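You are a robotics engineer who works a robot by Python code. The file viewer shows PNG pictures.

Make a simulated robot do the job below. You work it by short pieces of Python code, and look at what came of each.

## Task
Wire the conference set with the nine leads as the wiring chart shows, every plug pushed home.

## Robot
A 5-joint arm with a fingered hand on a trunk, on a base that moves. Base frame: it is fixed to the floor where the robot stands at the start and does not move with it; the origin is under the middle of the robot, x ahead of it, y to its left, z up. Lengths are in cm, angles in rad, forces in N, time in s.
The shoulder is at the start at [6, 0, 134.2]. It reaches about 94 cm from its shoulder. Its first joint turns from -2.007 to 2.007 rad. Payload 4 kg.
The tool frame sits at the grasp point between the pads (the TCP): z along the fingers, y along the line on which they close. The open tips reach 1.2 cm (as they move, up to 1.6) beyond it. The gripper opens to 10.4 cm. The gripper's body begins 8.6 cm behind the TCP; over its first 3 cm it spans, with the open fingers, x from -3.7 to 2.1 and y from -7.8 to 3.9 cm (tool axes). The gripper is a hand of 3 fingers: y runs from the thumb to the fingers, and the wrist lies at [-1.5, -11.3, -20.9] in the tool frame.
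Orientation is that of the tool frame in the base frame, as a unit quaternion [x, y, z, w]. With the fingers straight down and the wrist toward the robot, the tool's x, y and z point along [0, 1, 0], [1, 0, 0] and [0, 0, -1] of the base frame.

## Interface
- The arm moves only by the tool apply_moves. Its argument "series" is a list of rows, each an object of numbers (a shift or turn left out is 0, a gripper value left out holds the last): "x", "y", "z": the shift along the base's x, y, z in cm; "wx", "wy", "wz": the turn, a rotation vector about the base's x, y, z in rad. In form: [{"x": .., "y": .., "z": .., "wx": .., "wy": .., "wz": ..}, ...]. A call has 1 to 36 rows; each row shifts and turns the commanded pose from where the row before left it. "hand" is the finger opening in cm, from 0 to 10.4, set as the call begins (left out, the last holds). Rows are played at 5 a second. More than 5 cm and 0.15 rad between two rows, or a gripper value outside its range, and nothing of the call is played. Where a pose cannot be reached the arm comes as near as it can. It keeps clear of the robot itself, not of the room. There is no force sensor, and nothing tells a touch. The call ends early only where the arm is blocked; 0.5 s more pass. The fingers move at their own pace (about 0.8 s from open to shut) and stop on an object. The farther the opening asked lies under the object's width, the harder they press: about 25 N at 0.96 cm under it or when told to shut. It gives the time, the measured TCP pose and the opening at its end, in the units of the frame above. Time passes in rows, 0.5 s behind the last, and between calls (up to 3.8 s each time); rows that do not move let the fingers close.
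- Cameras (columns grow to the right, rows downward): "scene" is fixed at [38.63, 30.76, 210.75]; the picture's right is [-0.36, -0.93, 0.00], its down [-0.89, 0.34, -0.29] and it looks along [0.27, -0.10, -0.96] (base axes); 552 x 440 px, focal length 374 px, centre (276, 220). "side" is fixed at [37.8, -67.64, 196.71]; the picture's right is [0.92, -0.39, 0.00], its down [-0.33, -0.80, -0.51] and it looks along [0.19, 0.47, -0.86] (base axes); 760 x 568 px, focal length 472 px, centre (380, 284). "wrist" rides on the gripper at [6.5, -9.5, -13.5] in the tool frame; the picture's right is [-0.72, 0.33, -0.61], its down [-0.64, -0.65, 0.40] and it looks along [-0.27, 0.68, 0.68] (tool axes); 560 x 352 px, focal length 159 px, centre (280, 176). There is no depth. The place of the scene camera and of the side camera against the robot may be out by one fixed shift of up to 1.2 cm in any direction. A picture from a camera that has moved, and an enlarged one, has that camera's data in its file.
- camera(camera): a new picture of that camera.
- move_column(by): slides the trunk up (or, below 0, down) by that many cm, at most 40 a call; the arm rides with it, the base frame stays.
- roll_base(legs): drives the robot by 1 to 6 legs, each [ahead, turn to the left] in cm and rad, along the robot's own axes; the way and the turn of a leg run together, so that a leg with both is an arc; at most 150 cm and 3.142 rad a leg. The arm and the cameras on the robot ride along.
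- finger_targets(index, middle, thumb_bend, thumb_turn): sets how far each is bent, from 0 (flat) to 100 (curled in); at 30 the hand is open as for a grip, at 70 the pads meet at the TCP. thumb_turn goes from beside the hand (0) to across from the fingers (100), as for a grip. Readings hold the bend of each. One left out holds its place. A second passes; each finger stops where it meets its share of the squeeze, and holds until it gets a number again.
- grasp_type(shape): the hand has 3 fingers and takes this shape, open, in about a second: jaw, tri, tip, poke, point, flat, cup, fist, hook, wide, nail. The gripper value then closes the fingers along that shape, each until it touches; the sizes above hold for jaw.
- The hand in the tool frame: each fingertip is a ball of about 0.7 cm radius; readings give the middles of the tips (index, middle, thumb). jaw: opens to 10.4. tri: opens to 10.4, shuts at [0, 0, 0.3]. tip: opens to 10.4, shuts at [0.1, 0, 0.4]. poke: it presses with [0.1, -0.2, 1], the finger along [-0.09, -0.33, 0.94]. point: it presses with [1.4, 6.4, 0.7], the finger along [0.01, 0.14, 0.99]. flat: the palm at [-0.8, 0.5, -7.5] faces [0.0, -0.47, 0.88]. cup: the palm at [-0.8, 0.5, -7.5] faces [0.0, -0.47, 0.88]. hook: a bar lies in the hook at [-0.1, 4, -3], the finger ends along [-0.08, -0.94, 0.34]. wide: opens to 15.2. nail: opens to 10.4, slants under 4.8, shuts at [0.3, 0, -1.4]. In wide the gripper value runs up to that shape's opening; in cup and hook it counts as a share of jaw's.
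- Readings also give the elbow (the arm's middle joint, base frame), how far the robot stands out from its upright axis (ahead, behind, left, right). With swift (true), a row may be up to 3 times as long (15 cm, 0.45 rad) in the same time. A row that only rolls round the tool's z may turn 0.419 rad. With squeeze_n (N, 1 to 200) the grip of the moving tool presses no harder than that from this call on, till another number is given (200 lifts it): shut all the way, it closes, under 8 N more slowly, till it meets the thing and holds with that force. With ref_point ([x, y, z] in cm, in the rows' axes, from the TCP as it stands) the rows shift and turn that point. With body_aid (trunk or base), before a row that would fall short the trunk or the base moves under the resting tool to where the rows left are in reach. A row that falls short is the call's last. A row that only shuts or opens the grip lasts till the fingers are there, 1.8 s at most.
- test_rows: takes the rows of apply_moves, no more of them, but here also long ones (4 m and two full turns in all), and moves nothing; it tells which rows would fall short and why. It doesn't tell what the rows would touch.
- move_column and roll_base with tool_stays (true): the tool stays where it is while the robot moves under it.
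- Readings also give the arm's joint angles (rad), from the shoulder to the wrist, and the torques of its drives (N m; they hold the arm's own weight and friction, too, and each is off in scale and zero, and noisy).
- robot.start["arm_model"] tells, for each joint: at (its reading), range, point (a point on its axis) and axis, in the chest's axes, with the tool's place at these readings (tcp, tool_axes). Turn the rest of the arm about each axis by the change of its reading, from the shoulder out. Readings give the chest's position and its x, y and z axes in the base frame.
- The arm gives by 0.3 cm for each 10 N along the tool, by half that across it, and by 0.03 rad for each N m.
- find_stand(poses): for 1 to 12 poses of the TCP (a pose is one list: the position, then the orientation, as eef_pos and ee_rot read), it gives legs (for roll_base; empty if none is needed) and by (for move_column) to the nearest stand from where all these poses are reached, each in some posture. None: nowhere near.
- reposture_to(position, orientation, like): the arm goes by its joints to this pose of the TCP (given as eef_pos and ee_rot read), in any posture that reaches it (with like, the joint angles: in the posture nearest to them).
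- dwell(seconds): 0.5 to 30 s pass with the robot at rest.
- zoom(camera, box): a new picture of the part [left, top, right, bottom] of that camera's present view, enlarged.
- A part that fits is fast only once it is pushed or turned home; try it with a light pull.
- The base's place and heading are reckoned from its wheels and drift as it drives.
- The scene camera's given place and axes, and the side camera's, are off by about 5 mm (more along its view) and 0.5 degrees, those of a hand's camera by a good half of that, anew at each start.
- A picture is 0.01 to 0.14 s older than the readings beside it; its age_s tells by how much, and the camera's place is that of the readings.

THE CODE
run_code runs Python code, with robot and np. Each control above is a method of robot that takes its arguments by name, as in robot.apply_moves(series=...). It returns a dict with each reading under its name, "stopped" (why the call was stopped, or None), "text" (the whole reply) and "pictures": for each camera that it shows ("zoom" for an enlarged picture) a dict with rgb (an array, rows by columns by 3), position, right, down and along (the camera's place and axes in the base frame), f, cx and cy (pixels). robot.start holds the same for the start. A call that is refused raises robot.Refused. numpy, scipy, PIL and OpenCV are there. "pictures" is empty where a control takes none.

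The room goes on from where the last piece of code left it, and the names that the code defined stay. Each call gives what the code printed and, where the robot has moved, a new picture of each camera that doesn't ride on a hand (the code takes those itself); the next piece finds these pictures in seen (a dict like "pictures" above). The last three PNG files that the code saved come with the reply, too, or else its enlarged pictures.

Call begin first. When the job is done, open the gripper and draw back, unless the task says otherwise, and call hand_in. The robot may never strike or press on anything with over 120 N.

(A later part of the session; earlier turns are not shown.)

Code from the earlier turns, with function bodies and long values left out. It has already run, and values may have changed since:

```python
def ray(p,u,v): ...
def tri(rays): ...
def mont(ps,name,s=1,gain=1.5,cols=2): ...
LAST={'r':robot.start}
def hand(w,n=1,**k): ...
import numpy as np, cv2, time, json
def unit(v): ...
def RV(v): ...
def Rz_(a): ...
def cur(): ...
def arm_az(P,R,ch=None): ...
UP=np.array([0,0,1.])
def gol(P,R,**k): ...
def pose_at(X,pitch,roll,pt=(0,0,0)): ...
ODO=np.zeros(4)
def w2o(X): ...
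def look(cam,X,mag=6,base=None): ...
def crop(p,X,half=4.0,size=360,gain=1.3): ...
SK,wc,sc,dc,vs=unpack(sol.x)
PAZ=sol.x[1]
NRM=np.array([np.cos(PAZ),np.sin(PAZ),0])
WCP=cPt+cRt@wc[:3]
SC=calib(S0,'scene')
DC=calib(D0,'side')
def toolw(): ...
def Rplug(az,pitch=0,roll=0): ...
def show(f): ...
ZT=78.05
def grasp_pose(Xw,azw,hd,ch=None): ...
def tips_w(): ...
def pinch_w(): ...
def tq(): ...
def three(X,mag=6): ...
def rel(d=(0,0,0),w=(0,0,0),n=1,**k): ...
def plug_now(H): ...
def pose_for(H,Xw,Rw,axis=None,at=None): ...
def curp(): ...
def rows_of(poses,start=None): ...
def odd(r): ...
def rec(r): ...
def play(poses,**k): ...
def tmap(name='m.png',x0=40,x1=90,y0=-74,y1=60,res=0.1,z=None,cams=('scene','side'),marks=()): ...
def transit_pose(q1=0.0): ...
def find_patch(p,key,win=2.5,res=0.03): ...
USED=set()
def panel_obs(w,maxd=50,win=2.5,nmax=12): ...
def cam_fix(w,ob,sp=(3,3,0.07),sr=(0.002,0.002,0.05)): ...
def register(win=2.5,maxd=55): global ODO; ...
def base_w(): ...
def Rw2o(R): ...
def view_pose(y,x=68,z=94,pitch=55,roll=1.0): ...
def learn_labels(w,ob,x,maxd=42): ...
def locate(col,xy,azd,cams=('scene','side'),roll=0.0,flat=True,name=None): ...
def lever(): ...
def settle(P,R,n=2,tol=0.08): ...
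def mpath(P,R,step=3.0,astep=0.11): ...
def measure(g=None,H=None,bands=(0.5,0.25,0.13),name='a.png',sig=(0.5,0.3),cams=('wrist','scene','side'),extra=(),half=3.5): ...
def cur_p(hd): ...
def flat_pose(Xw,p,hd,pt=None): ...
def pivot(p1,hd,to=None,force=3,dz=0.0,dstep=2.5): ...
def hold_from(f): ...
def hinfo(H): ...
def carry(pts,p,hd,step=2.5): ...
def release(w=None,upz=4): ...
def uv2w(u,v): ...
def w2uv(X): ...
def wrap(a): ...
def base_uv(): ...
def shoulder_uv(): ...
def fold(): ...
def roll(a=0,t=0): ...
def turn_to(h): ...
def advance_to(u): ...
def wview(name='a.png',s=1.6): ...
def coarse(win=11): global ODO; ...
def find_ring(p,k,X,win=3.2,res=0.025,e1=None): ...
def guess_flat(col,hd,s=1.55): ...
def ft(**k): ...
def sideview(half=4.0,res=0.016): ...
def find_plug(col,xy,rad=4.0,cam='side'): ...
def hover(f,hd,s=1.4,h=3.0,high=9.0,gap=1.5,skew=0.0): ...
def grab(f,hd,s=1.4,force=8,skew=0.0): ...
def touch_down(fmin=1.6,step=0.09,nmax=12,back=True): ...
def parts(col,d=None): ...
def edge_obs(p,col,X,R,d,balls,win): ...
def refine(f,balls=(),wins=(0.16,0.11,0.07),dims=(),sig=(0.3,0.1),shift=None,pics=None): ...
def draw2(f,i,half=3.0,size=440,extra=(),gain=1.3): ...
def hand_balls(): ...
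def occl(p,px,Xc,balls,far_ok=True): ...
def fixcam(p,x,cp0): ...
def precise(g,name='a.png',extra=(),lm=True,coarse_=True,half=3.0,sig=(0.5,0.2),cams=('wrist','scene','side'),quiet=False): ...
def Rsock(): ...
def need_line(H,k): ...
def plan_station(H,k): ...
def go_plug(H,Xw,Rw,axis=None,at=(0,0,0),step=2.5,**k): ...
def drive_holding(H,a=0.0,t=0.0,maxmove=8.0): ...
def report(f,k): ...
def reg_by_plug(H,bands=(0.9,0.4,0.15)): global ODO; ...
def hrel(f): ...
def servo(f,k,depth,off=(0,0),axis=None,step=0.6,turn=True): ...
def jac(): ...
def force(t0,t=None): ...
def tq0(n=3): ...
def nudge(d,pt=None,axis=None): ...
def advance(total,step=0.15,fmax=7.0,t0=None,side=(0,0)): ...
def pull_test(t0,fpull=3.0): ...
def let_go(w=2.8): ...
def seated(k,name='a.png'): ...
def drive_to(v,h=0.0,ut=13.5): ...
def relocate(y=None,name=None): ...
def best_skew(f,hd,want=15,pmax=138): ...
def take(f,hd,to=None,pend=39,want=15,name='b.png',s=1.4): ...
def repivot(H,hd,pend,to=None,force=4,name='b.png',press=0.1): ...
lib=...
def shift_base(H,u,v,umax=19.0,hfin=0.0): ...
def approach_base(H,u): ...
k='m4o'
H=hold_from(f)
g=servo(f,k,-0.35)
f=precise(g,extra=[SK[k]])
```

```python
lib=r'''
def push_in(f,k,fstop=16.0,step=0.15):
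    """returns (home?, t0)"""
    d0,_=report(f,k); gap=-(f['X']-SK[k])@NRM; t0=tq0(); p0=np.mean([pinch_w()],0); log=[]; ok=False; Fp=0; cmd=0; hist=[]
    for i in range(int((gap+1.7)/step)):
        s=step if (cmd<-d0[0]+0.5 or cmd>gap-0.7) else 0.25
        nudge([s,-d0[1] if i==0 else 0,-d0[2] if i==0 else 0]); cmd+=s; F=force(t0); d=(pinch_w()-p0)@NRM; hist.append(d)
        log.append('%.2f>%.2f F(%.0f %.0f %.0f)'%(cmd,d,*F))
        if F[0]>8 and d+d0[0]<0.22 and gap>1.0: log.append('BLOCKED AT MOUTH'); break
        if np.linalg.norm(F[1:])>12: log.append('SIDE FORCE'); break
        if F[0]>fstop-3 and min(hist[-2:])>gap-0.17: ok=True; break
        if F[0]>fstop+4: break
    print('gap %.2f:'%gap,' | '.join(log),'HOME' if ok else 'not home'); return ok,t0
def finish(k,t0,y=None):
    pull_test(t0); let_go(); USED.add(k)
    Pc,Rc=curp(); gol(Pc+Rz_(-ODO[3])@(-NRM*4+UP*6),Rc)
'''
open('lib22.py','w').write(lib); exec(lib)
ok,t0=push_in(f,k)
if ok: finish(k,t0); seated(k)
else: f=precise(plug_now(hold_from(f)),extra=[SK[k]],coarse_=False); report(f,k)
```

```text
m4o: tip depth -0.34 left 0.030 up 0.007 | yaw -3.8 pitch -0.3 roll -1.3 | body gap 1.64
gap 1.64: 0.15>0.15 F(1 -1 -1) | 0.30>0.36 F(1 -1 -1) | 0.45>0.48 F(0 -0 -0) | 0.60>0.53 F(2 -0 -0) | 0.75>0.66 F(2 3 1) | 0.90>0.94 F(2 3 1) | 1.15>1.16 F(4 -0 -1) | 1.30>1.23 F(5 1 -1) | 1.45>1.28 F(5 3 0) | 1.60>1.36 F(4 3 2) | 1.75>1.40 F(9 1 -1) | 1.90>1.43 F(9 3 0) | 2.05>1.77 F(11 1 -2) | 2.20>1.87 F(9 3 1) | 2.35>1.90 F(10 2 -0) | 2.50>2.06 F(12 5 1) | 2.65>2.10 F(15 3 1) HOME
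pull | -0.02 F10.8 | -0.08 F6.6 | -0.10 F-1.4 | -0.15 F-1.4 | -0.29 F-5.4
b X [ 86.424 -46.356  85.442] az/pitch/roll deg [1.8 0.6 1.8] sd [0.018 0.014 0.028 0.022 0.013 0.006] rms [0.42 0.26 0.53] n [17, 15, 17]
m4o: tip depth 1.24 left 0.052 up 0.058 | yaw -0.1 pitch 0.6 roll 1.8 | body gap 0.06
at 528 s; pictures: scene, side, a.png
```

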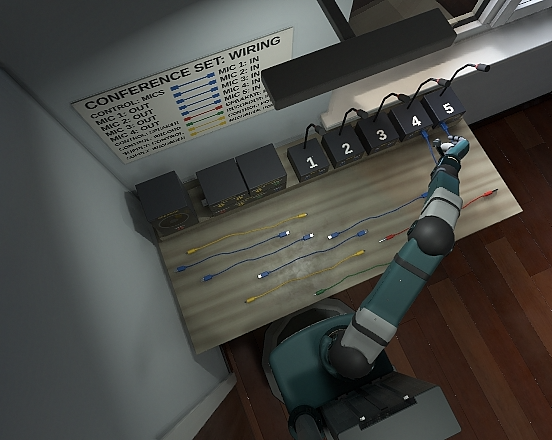

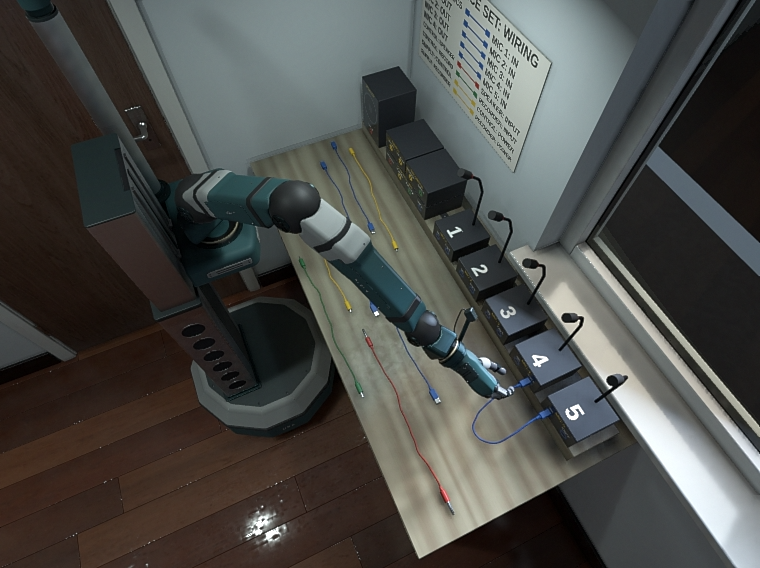

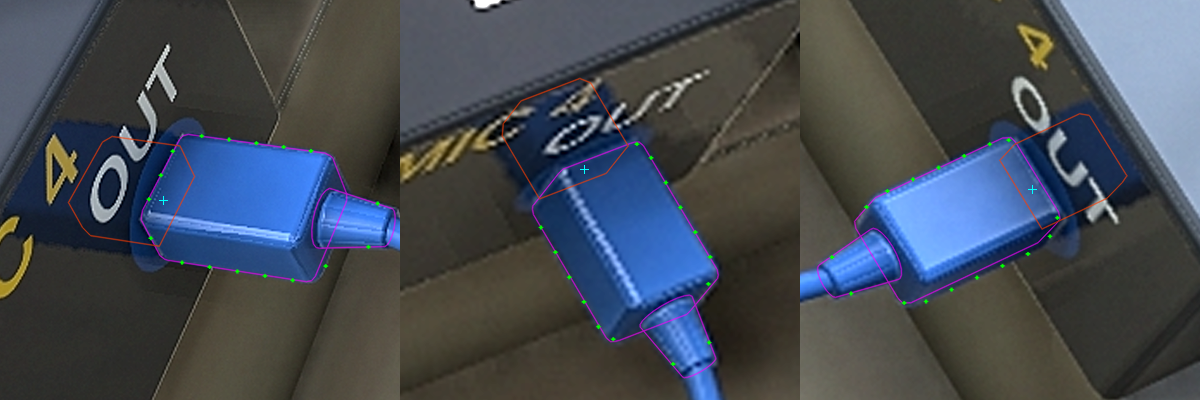

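```python
drive_to(-68); relocate(-30)
P,R=view_pose(-62,x=55,z=99,pitch=75,roll=0.5); play(mpath(P,R))
tmap('a.png',y0=-74,y1=20,cams=('scene',))
f=locate('b',*find_plug('b',(65,-39.5)))
H=take(f,-1,to=(69,-39),want=10); plan_station(H,'m1o')
```

```text
base (array([ 18.199, -64.469]), np.float64(0.0070537499554803595))
1 0.98 [-2.  -1.8]; 2 0.98 [-2.1 -1.8]; 3 0.97 [-2.1 -1.8]; 4 0.98 [-2.1 -1.9]; 5 0.98 [-2.2 -1.9]; coarse -0.003
register ['m3o', 'm3o*', 'm3i', 'm3i*', 'm4i*', 'm2o', 'm2o*', 'm4o*', 'm2i', 'm2i*', 'm5i*', 'm1o', 'm1o*'] err px [0.  0.  0.1 0.2 0.  0.1 0.3 0.1 0.1 0.2 0.  0.2 0.1] shift [-0.075  0.038 -0.004] rot [-0.  0. -0.] ODO [-1.21  -0.48   0.     0.003]
(array([ 15.816, -65.957]), np.float64(0.0038783802180848426)) [ 21.816 -65.934]
found [ 65.   -39.   -84.     0.92]
b X [ 65.096 -40.341  78.684] az/pitch/roll deg [-85.6  -0.8   2.4] sd [0.01  0.011 0.021 0.014 0.014 0.004] rms [0.12 0.11] n [1024, 2172]
skew 10.0
p 120.3 q [-0.454  0.751  0.     2.315  0.    -0.734  0.77 ]
wrist sees it shifted by [-0.09   0.054 -0.003] n [3503] rms [0.04]
touch 1.27:0.7 1.06:-0.3 1.07:-0.8 0.90:0.5 0.89:0.4 0.87:3.4
t 567.7 pos [65.77, -38.84, 79.29] w 1.21 bend [65.0, 98.0, 66.0, 100.0] tips [[0.12, 1.22, 0.4], [-0.91, -0.33, -5.47], [0.07, -1.38, 0.3]] stop None
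pivot [120.85  -95.785] [ 39.161 -10.747] [ 69.126 -38.789  78.969]
t 575.3 pos [69.94, -38.48, 79.26] w 1.32 bend [65.0, 97.0, 65.0, 100.0] tips [[0.03, 1.25, 0.37], [-0.86, -0.39, -5.42], [0.06, -1.39, 0.37]] stop None
b X [ 70.463 -39.27   81.185] az/pitch/roll deg [-15.1  13.6   2.4] sd [0.011 0.011 0.027 0.02  0.015 0.006] rms [0.15 0.16 0.19] n [1007, 404, 1355]
in hand: X [-1.136 -0.074  1.457] p 52.8 skew -4.2 roll -1.5
wrist [ 71.879 -19.037 103.775] psi 54.7 now 43.1 shoulder (np.float64(21.8), np.float64(-65.9)) u for this v 38.7 dist 58.1
  u 24 v -86.7 dist 83.3  u 27 v -82.4 dist 78.1  u 30 v -78.2 dist 73.0
at 578 s; pictures: scene, side, a.png, b.png
```

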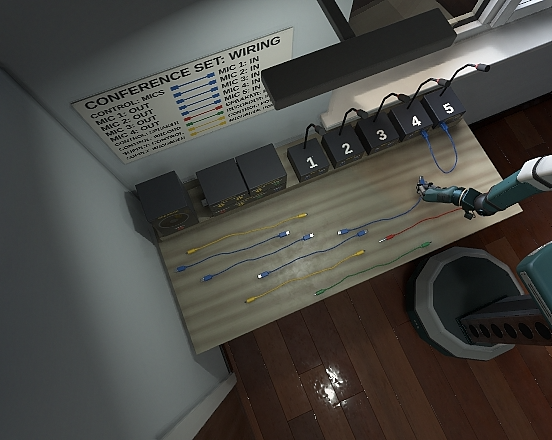

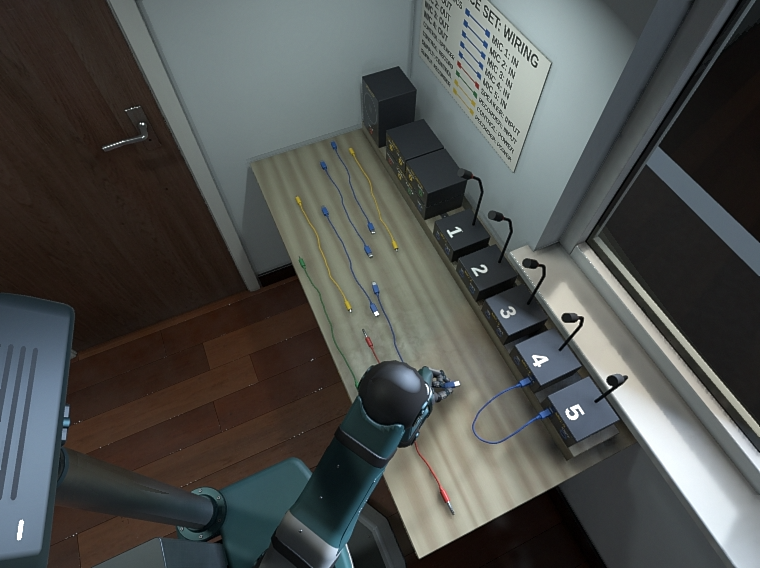

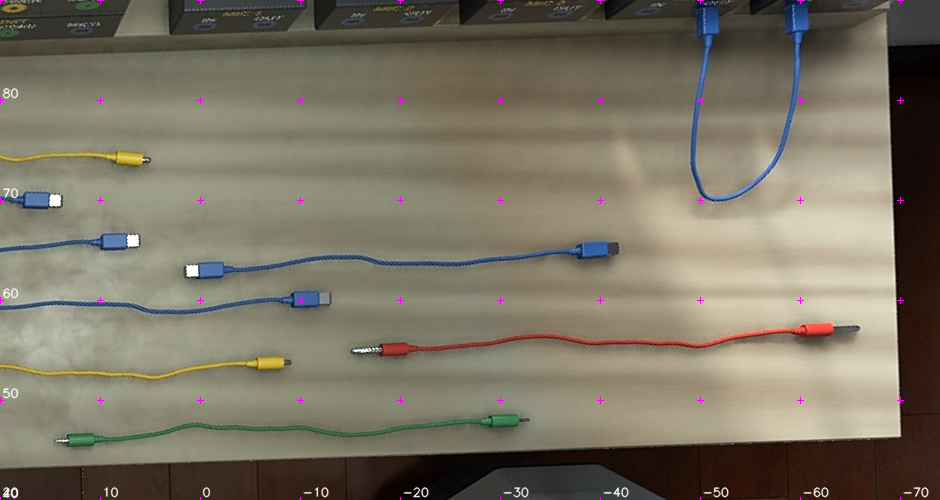

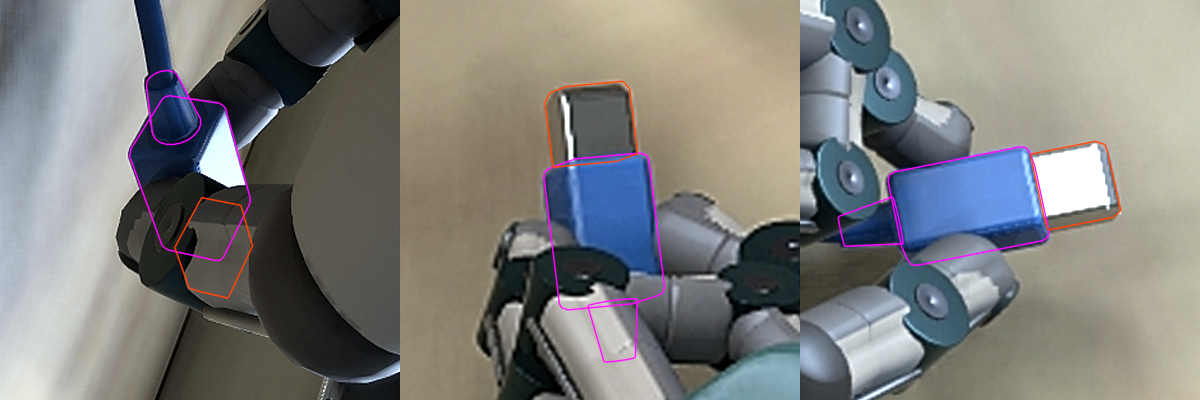

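```python
X=pinch_w(); X[2]=ZT+1.3; carry([X],np.radians(39),-1,step=1.0); hand(0,squeeze_n=3); touch_down(fmin=3.0,back=False)
f2=measure(guess_flat('b',-1,1.5),name=None); hinfo(hold_from(f2))
pivot(np.radians(35),-1,force=3,dz=-0.15); print(tq())
f2=measure(guess_flat('b',-1,1.5),name='a.png'); hinfo(hold_from(f2))
P,R=toolw(); C=P+R@WCP; print('camera',C)
mont([crop(look(c,C,4),C,6,450) for c in ('scene','side')],'b.png',1,1,2)
```

```text
touch 1.35:0.9 1.17:0.6 1.19:0.2 1.20:-1.0 0.85:-0.3 0.93:1.6 0.71:2.1 0.66:2.2 0.63:5.4
b X [ 70.684 -39.428  78.681] az/pitch/roll deg [-14.5  -3.8   1. ] sd [0.012 0.011 0.029 0.014 0.021 0.007] rms [0.28 0.15 0.23] n [1197, 411, 1256]
in hand: X [-0.879 -0.278  1.761] p 35.1 skew -3.5 roll -0.9
pivot [ 38.852 -11.008] [35.032 -9.562] [ 69.178 -38.995  78.659]
t 585.0 pos [69.97, -38.69, 78.93] w 1.12 bend [65.0, 97.0, 65.0, 100.0] tips [[0.02, 1.31, 0.37], [-0.93, -0.51, -5.35], [0.0, -1.36, 0.36]] stop None
[  0.33 -13.54  -0.16   0.03   0.15]
b X [ 70.663 -39.392  78.645] az/pitch/roll deg [-13.6  -6.6  -0.2] sd [0.012 0.011 0.029 0.012 0.019 0.007] rms [0.28 0.17 0.21] n [1465, 408, 1278]
in hand: X [-0.733 -0.164  1.881] p 28.5 skew -4.3 roll -0.2
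camera [ 53.128 -45.553  81.628]
at 585 s; pictures: scene, side, a.png, b.png
```

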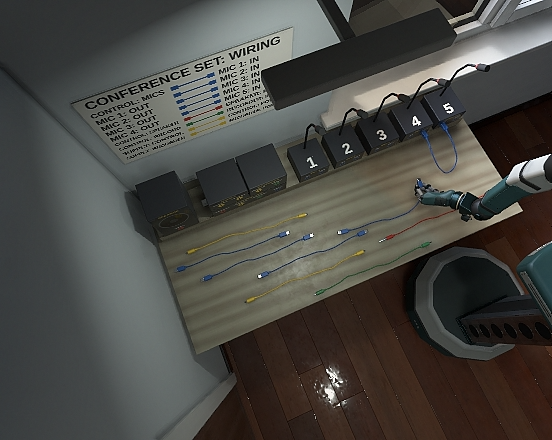

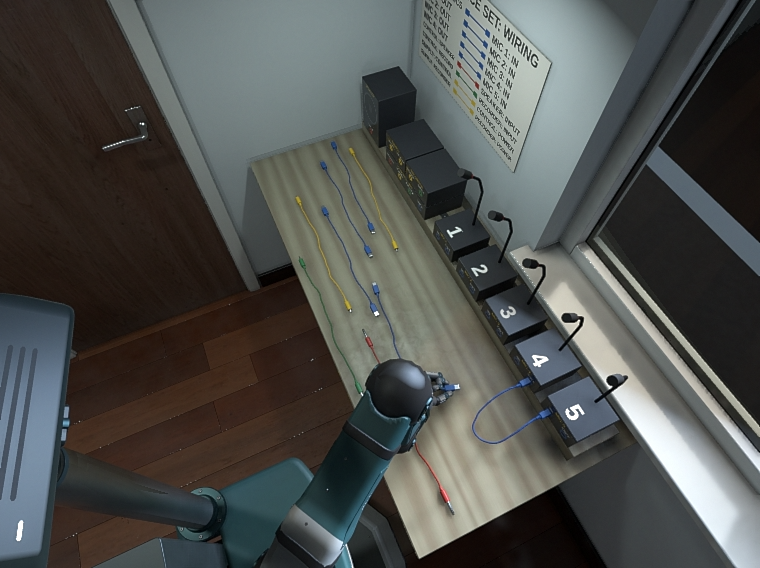

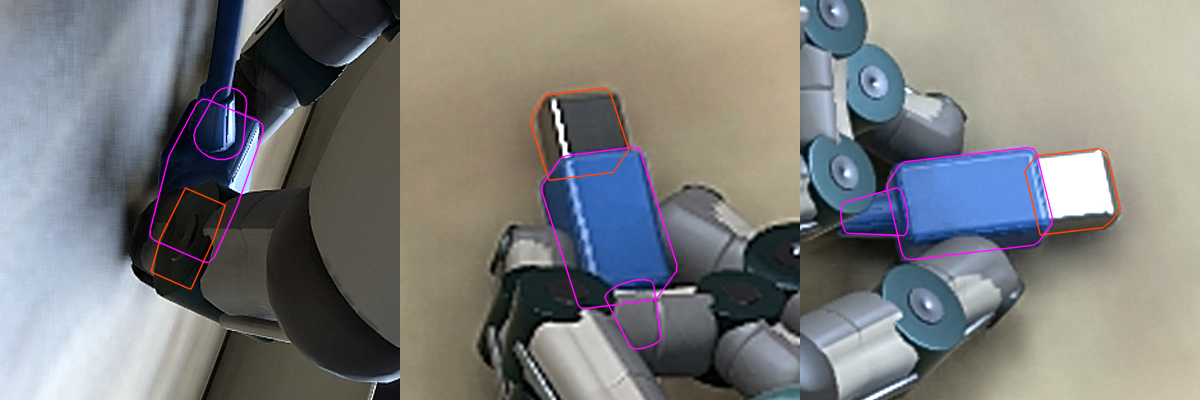

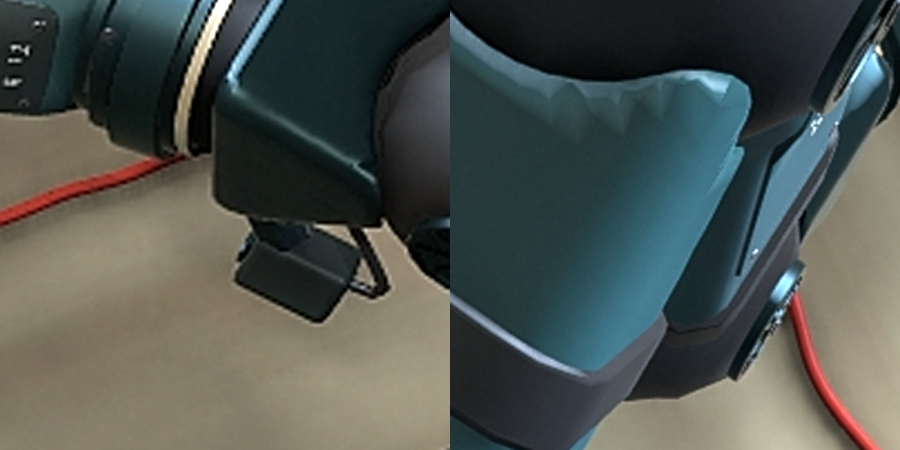

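```python
lib=r'''
def take(f,hd,to=None,pend=37,want=8,name='b.png',s=1.35):
    sk=best_skew(f,hd,want); print('skew',sk)
    g=hover(f,hd,skew=sk,gap=1.7,s=s); grab(g,hd,force=10,skew=sk,s=s)
    if LAST['r']['grip_width']<0.3: raise RuntimeError('nothing in the fingers')
    pivot(np.radians(pend),hd,to=to,force=4)
    return lock(f['col'],hd,name,s+0.15)
def lock(col,hd,name='b.png',s=1.5):
    rel([0,0,0.25]); hand(0,squeeze_n=3); touch_down(fmin=3.0,back=False)
    hand(0,squeeze_n=25); rel(n=2); g=guess_flat(col,hd,s); rel([0,0,2.6],n=3); g['X'][2]=pinch_w()[2]-0.05
    f2=measure(g,name=None); f2=refine(f2,hand_balls()); show(f2); H=hold_from(f2); hinfo(H)
    if name: mont([draw2(f2,i,3.0,380) for i in range(3)],name,1,1,3)
    return H
def W3(u,v,z): return np.r_[uv2w(u,v),z]
def overview(name='a.png',X=None,mag=2.2):
    X=pinch_w() if X is None else X
    mont([look('scene',X,mag),look('side',X,mag)],name,1,1.3,2)
'''
open('lib23.py','w').write(lib); exec(lib)
hand(0,squeeze_n=25); rel(n=2); g=guess_flat('b',-1,1.65); rel([0,0,2.8],n=3); g['X'][2]=pinch_w()[2]-0.05
f2=measure(g,name=None); f2=refine(f2,hand_balls()); show(f2); H=hold_from(f2); hinfo(H); plan_station(H,'m1o')
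mont([draw2(f2,i,3.0,380) for i in range(3)],'b.png',1,1,3)
carry([W3(70,-36,92),W3(72,-22,108),W3(73,-16,119)],np.radians(30),-1,step=2.0); rec(robot.dwell(seconds=2))
overview('a.png',W3(68,-15,98),1.8)
```

```text
b X [ 70.607 -39.319  81.226] az/pitch/roll deg [-16.    0.3   5.6] sd [0.011 0.011 0.028 0.015 0.017 0.005] rms [0.15 0.3  0.16] n [1041, 578, 1372]
b X [ 70.56  -39.341  81.124] az/pitch/roll deg [-16.8  -2.1   3.6] sd [0.01  0.008 0.021 0.017 0.014 0.005] rms [0.23 0.56 0.47] n [4, 16, 22]
in hand: X [-0.549 -0.301  1.663] p 32.9 skew -7.6 roll -3.8
wrist [ 67.45  -19.818  99.346] psi 48.3 now 45.3 shoulder (np.float64(21.8), np.float64(-65.9)) u for this v 26.3 dist 63.1
  u 24 v -68.5 dist 66.5  u 27 v -65.2 dist 62.1  u 30 v -61.8 dist 57.7
at 595 s; pictures: scene, side, b.png, a.png
```

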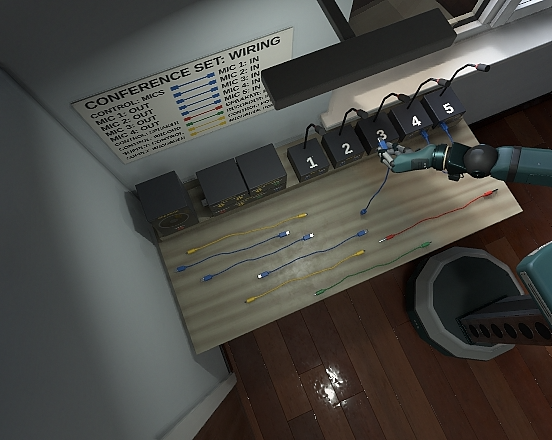

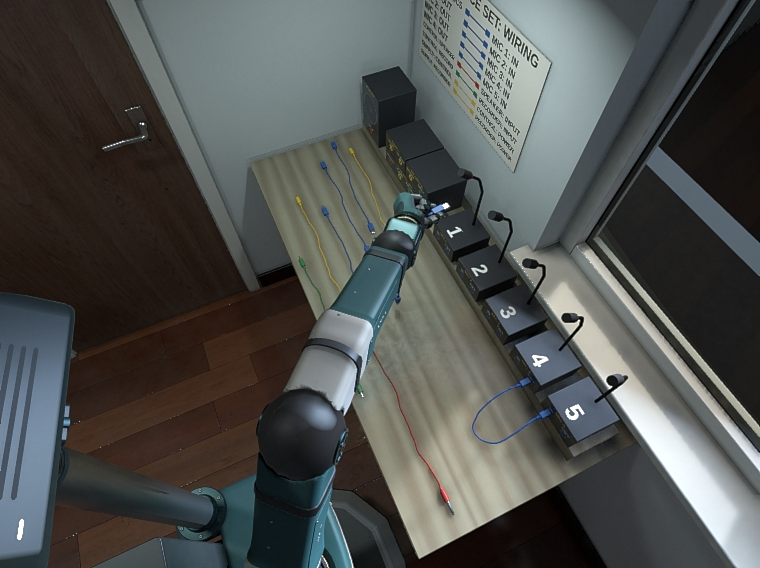

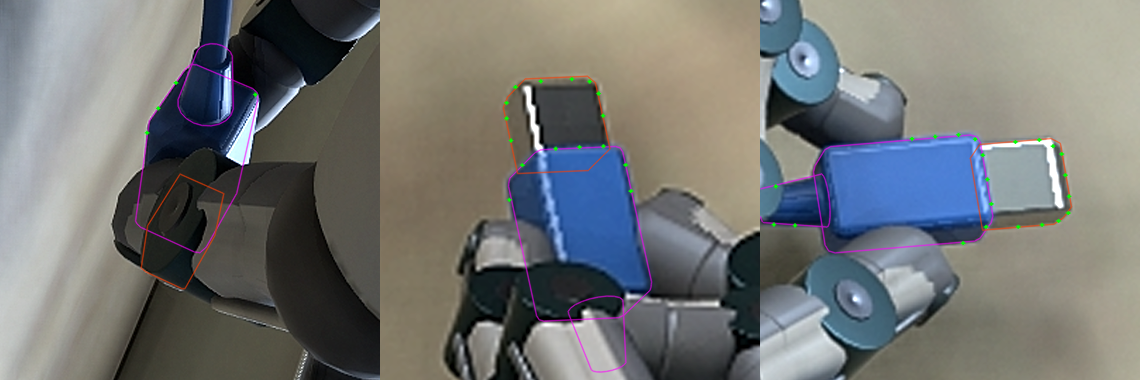

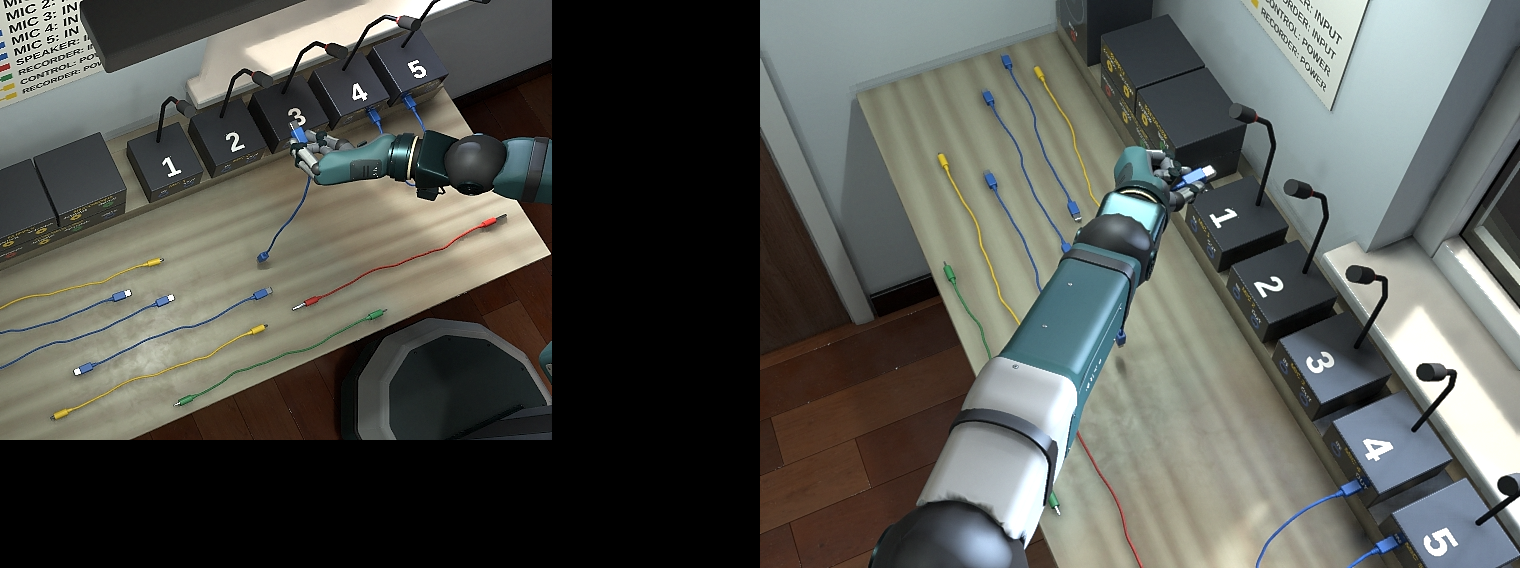

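```python
X,e=tri([ray(SC,364,213),ray(DC,398,298)]); print(w2uv(X),X[2],e)
carry([W3(73,-42,119)],np.radians(30),-1,step=1.5); rec(robot.dwell(seconds=3))
carry([W3(73,-40,115),W3(73,-33,111),W3(73,-24,104),W3(75,-15,95),W3(77,-9,88)],np.radians(33),-1,step=1.5)
overview('a.png',W3(68,-25,82),2.2)
f=precise(plug_now(H),name=None); H=hold_from(f); hinfo(H); plan_station(H,'m1o')
```

```text
[ 65.503 -14.867] 84.37637902275489 [0.33, 0.33]
lm 6 [0.5 0.5 0.4 0.4 0.2 0.3] [-0.111 -0.184 -0.065 -0.     0.001 -0.001]
b X [78.89  -6.106 88.021] az/pitch/roll deg [ 3.   5.  -3.1] sd [0.01  0.009 0.018 0.02  0.01  0.006] rms [0.15 0.72 0.61] n [4, 18, 19]
in hand: X [-0.799 -0.162  1.827] p 38.0 skew -5.2 roll 3.5
wrist [ 67.841 -20.907  99.154] psi 50.1 now 44.4 shoulder (np.float64(21.8), np.float64(-65.9)) u for this v 30.2 dist 60.1
  u 24 v -73.4 dist 69.6  u 27 v -69.8 dist 65.0  u 30 v -66.2 dist 60.4
at 611 s; pictures: scene, side, a.png
```

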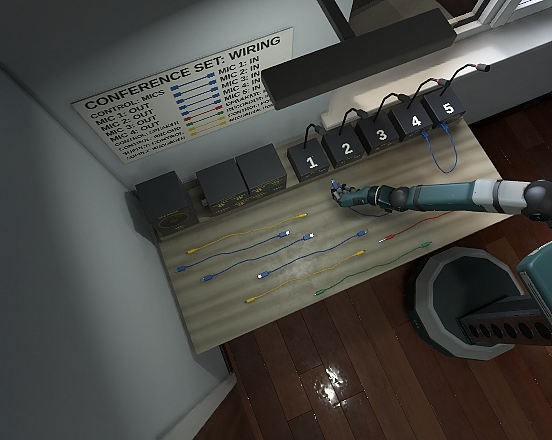

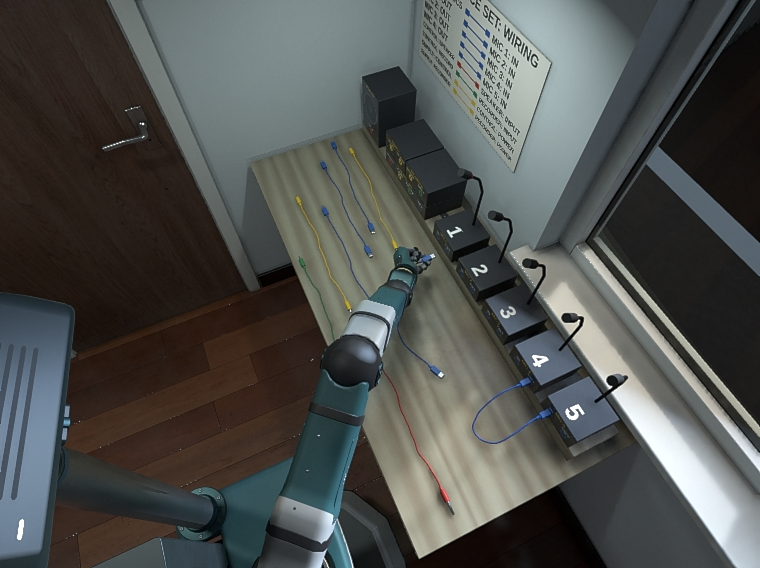

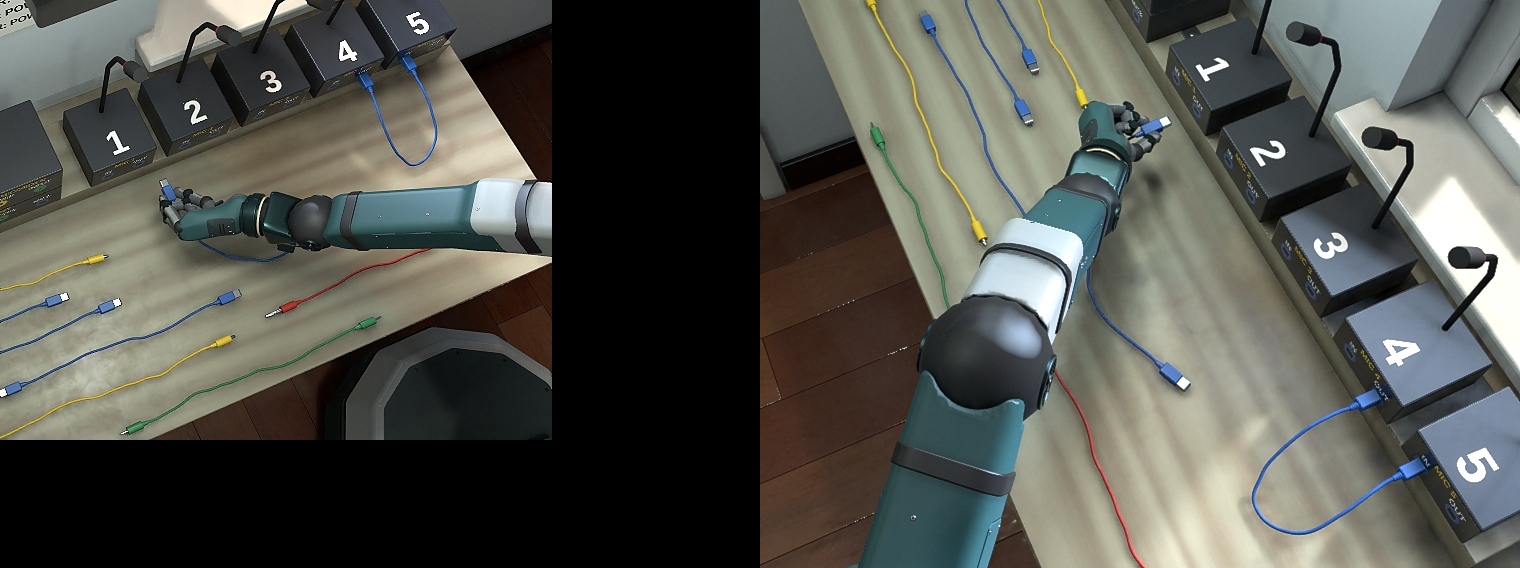

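```python
lib=r'''
def align(H,k,tol=0.06,atol=5.0,nmax=5,name='a.png',far=2.2):
    nl=H['d']['nl']
    if H['col']=='b':
        Rw=Rsock() if plug_now(H)['R'][2,2]>0 else Rsock()@RV([np.pi,0,0]); go_plug(H,SK[k]-NRM*(nl+far),Rw)
    else:
        g=plug_now(H); ax=np.cross(g['R'][:,0],NRM); Rw=RV(unit(ax)*np.arctan2(np.linalg.norm(ax),g['R'][:,0]@NRM))@g['R']
        go_plug(H,SK[k]-NRM*(nl+far),Rw,axis='roll')
    f=precise(plug_now(H),name=None,quiet=True); report(f,k); good=False
    for i in range(nmax):
        g=servo(f,k,-0.7 if i==0 else -0.35); f=precise(g,name=None,quiet=True); d,a=report(f,k)
        if H['col']!='b': a[2]=0
        good=i>0 and max(abs(d[1]),abs(d[2]))<tol and abs(a).max()<atol
        if good: break
    print('rms',f['rms'],'n',f['n']); hinfo(hold_from(f))
    if name: mont([draw2(f,i,3.0 if nl<2 else 4.0,380,extra=[SK[k]]) for i in range(len(f['pics']))],name,1,1,3)
    return f,good
def plug_in(H,k,**kw):
    f,good=align(H,k,**kw); STATE.update(f=f,k=k)
    if not good: print('NOT ALIGNED'); return False
    ok,t0=push_in(f,k); STATE['t0']=t0
    if ok: finish(k,t0); seated(k,'b.png')
    return ok
STATE={}
'''
open('lib24.py','w').write(lib); exec(lib)
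go_plug(H,W3(75,-9,87),Rsock()); approach_base(H,22.0); register(win=2)
print(plug_in(H,'m1o'))
```

```text
base (array([ 21.757, -66.001]), np.float64(0.004278130075124675)) shoulder [ 27.757 -65.975]
register ['m2i', 'm2i*', 'm1o', 'm1o*', 'c_pow', 'c_pow*'] err px [0.4 0.6 0.4 0.3 0.1 0.1] shift [-0.055 -0.02  -0.008] rot [-0.002  0.    -0.   ] ODO [-1.262 -0.49   0.     0.003]
m1o: tip depth -1.93 left 0.139 up 0.171 | yaw 3.0 pitch 0.0 roll 3.6 | body gap 3.23
m1o: tip depth -0.84 left 0.065 up 0.049 | yaw 2.3 pitch -0.2 roll -1.6 | body gap 2.14
m1o: tip depth -0.42 left -0.010 up 0.023 | yaw 1.2 pitch -0.8 roll 1.0 | body gap 1.72
rms [0.41 0.64 0.66] n [4, 16, 16]
in hand: X [-0.905 -0.081  1.844] p 38.4 skew -2.6 roll 2.3
m1o: tip depth -0.42 left -0.010 up 0.023 | yaw 1.2 pitch -0.8 roll 1.0 | body gap 1.72
gap 1.72: 0.15>0.18 F(-0 -0 1) | 0.30>0.45 F(-1 -1 1) | 0.45>0.46 F(0 0 -0) | 0.60>0.62 F(1 0 -0) | 0.75>0.77 F(2 -0 0) | 0.90>0.88 F(1 -1 1) | 1.05>1.02 F(5 -0 0) | 1.20>1.09 F(6 1 -1) | 1.35>1.10 F(7 -0 0) | 1.50>1.14 F(9 1 0) | 1.65>1.27 F(8 -1 1) | 1.80>1.38 F(9 -2 1) | 1.95>1.46 F(13 -0 -1) | 2.10>1.49 F(14 -1 0) | 2.25>1.87 F(12 1 -1) | 2.40>1.88 F(13 0 -1) | 2.55>1.91 F(15 1 -2) HOME
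pull | -0.03 F9.3 | -0.08 F5.4 | -0.20 F0.3 | -0.20 F-1.0 | -0.24 F-4.5
b X [84.961 -4.39  85.415] az/pitch/roll deg [ 2.2  1.5 -0.6] sd [0.019 0.013 0.023 0.018 0.009 0.006] rms [0.96 0.47 0.59] n [17, 15, 14]
m1o: tip depth 1.21 left 0.038 up 0.051 | yaw 0.3 pitch 1.5 roll -0.6 | body gap 0.09
True
at 634 s; pictures: scene, side, a.png, b.png
```

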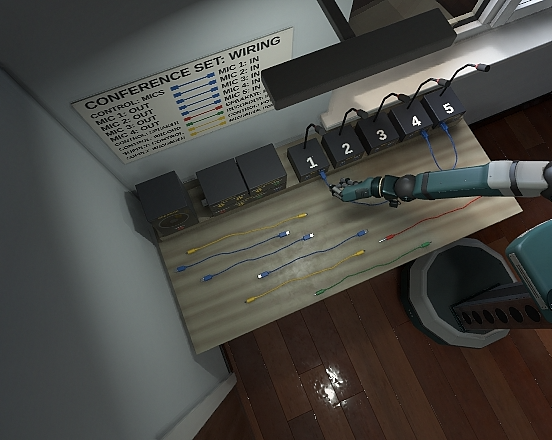

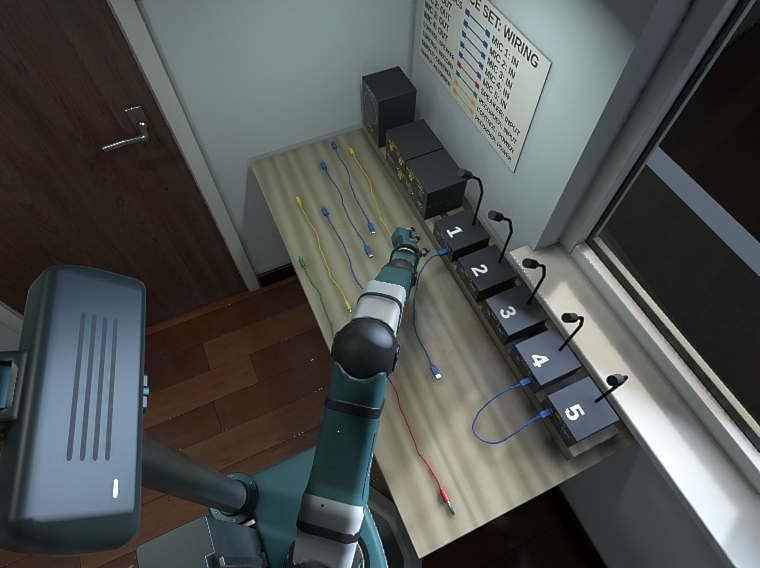

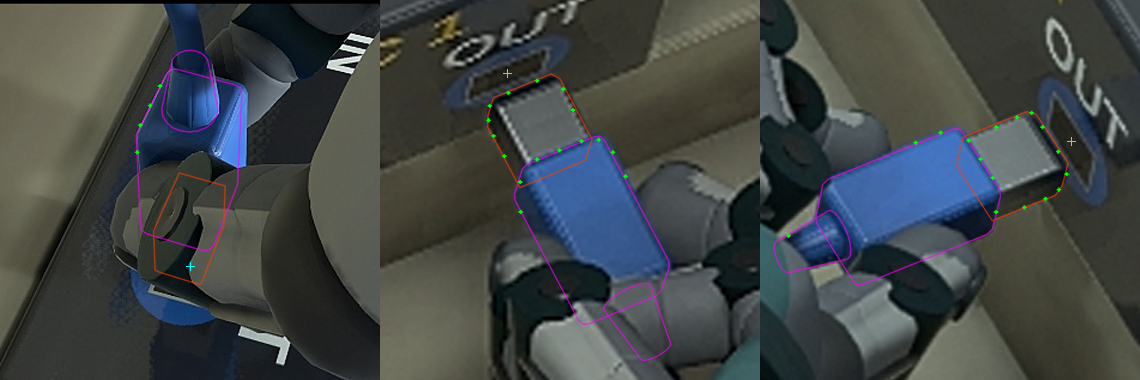

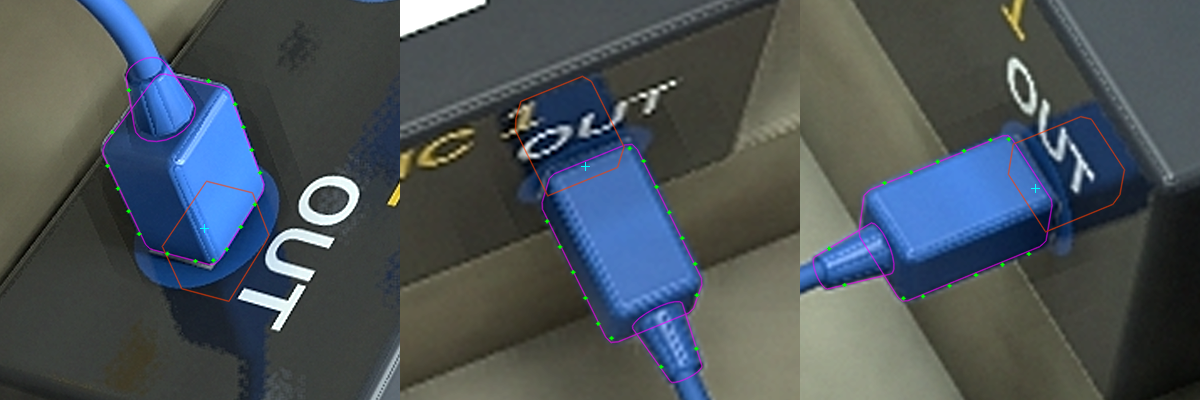

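```python
lib=r'''
def finish(k,t0,y=None):
    pull_test(t0); log=[]
    for i in range(8):
        nudge([0.15,0,0]); F=force(t0); log.append('%.0f'%F[0])
        if F[0]>8: break
    for i in range(4):
        if F[0]<3.5: break
        nudge([-0.035*(F[0]-1.5),0,0]); F=force(t0); log.append('%.0f'%F[0])
    print('re-press',*log)
    let_go(); USED.add(k)
    Pc,Rc=curp(); gol(Pc+Rz_(-ODO[3])@(-NRM*4+UP*6),Rc)
def clear_view(dv=-8):
    us,vs_=shoulder_uv(); P,R=pose_at(w2o(W3(us+32,vs_+dv,101)),np.radians(80),0.4); play(mpath(P,R))
'''
open('lib25.py','w').write(lib); exec(lib)
drive_to(-75); relocate(-40); clear_view()
f=locate('b',*find_plug('b',(67,-33)))
H=take(f,-1,to=(71,-28)); plan_station(H,'m2i')
```

```text
base (array([ 14.314, -74.928]), np.float64(-0.04468840982778399))
1 0.98 [ 0.5 -0.4]; 2 0.98 [ 0.4 -0.5]; 3 0.97 [ 0.2 -0.6]; 4 0.98 [ 0.1 -0.6]; 5 0.98 [-0.1 -0.7]; coarse -0.011
register ['m4i', 'm4i*', 'm4o*', 'm3o', 'm3o*', 'm3i', 'm3i*', 'm5i*', 'm2o', 'm2o*', 'm2i', 'm2i*'] err px [0.1 0.1 0.1 0.1 0.1 0.1 0.1 0.3 0.1 0.4 0.2 0.2] shift [-0.028 -0.239 -0.019] rot [0.003 0.    0.004] ODO [-0.911 -0.569  0.    -0.004]
(array([ 14.173, -75.099]), np.float64(-0.052061320785224297)) [ 20.165 -75.412]
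found [ 68.   -33.25 -90.     0.93]
b X [ 68.062 -34.606  78.686] az/pitch/roll deg [-87.4  -0.7   2.3] sd [0.01  0.011 0.021 0.015 0.014 0.004] rms [0.13 0.1 ] n [1028, 2034]
skew 8.0
p 136.8 q [-0.693  0.949  0.     1.961  0.    -0.761  1.057]
wrist sees it shifted by [ 0.125 -0.02   0.008] n [2068] rms [0.05]
touch 0.99:-1.0 1.01:0.3 0.86:1.3 0.84:1.9
t 673.3 pos [68.99, -32.74, 79.18] w 1.08 bend [65.0, 97.0, 65.0, 100.0] tips [[0.12, 1.19, 0.4], [-0.93, -0.27, -5.33], [0.1, -1.47, 0.28]] stop None
pivot [136.88  -95.438] [36.881  3.181] [ 71.082 -27.938  78.88 ]
t 683.5 pos [71.8, -27.13, 79.16] w 1.15 bend [66.0, 97.0, 65.0, 100.0] tips [[0.1, 1.23, 0.43], [-0.86, -0.31, -5.27], [0.12, -1.14, 0.18]] stop None
touch 1.01:0.3 1.06:0.6 0.81:0.8 0.76:1.2 0.72:2.6 0.71:4.1
b X [ 72.281 -28.119  81.227] az/pitch/roll deg [-7.1  0.6  3. ] sd [0.012 0.012 0.029 0.015 0.018 0.007] rms [0.11 0.29 0.21] n [1172, 441, 1015]
b X [ 72.265 -28.142  81.122] az/pitch/roll deg [-7.8 -1.2  5.3] sd [0.01  0.009 0.021 0.02  0.012 0.005] rms [0.64 0.45 0.47] n [7, 16, 19]
in hand: X [-0.533 -0.492  1.452] p 35.6 skew -11.0 roll -5.8
wrist [ 69.016 -28.241 100.58 ] psi 51.7 now 44.0 shoulder (np.float64(20.2), np.float64(-75.4)) u for this v 31.8 dist 61.2
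  u 24 v -85.3 dist 73.6  u 27 v -81.5 dist 68.8  u 30 v -77.7 dist 64.1
at 690 s; pictures: scene, side, b.png
```

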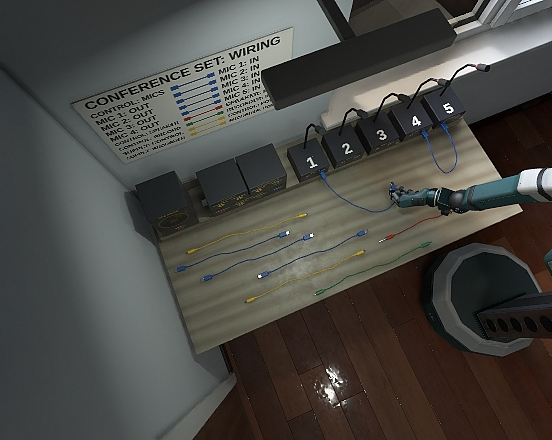

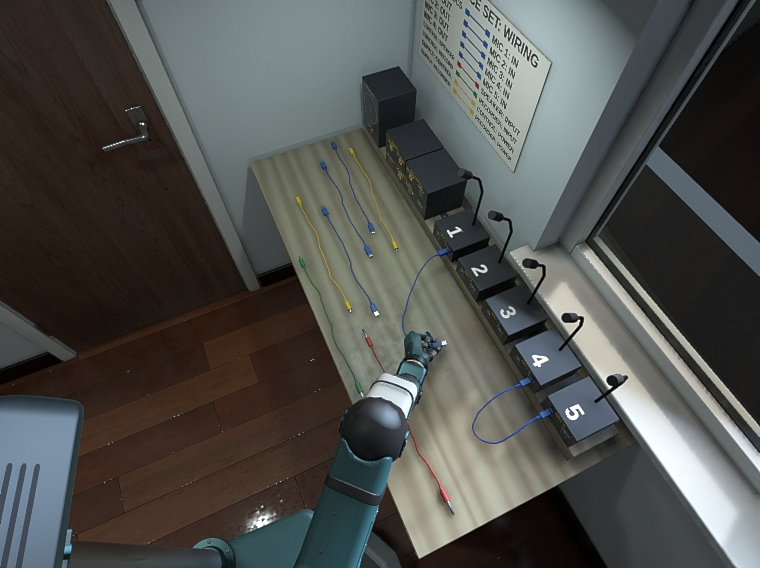

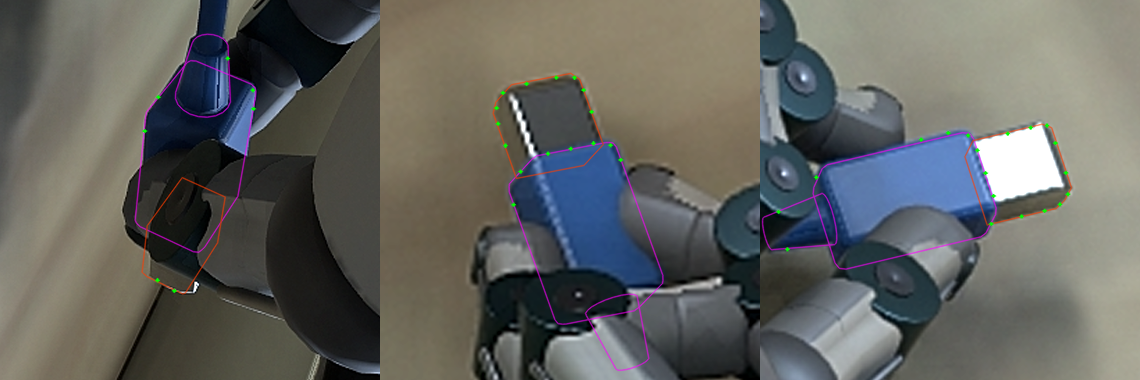

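```python
go_plug(H,W3(75,-20,86),Rsock()); approach_base(H,22.3); register(win=2)
print(plug_in(H,'m2i'))
```

```text
base (array([ 22.212, -75.532]), np.float64(-0.05096142191262132)) shoulder [ 28.205 -75.838]
register ['m2o', 'm2o*', 'm2i', 'm2i*'] err px [0.1 0.3 0.4 0.1] shift [-0.456  0.059 -0.013] rot [-0.002  0.    -0.012] ODO [-1.01   0.271  0.    -0.016]
m2i: tip depth -2.16 left 0.724 up -0.203 | yaw 5.2 pitch -2.0 roll -7.3 | body gap 3.46
m2i: tip depth -0.61 left -0.020 up -0.063 | yaw -0.0 pitch 3.4 roll 3.0 | body gap 1.91
m2i: tip depth -0.29 left 0.032 up 0.146 | yaw 0.2 pitch 1.8 roll -3.4 | body gap 1.59
m2i: tip depth -0.35 left -0.032 up 0.027 | yaw -1.5 pitch 0.9 roll -0.7 | body gap 1.65
rms [0.7  0.35 0.44] n [3, 15, 16]
in hand: X [-0.764 -0.271  1.804] p 39.6 skew -6.5 roll 2.6
m2i: tip depth -0.35 left -0.032 up 0.027 | yaw -1.5 pitch 0.9 roll -0.7 | body gap 1.65
gap 1.65: 0.15>0.09 F(1 1 -1) | 0.30>0.24 F(0 1 -0) | 0.45>0.41 F(0 -0 -0) | 0.60>0.58 F(-0 -2 1) | 0.75>0.61 F(1 -1 0) | 0.90>0.94 F(1 -2 1) | 1.15>1.13 F(2 -2 1) | 1.30>1.15 F(3 -2 1) | 1.45>1.21 F(6 -1 -0) | 1.60>1.25 F(7 -1 -0) | 1.75>1.30 F(7 -4 1) | 1.90>1.39 F(12 -1 -0) | 2.05>1.77 F(10 -1 -1) | 2.20>1.87 F(13 -0 -1) | 2.35>1.88 F(14 -0 -1) HOME
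pull | -0.04 F8.8 | -0.12 F4.7 | -0.15 F0.0 | -0.20 F-1.5 | -0.23 F-3.6
re-press 3 4 7 10 4 3
b X [ 85.284 -12.781  85.405] az/pitch/roll deg [ 1.3  0.4 -0.2] sd [0.017 0.013 0.024 0.02  0.009 0.007] rms [1.09 0.76 1.1 ] n [16, 15, 14]
m2i: tip depth 1.25 left 0.018 up 0.014 | yaw -0.7 pitch 0.4 roll -0.2 | body gap 0.05
True
at 722 s; pictures: scene, side, a.png, b.png
```

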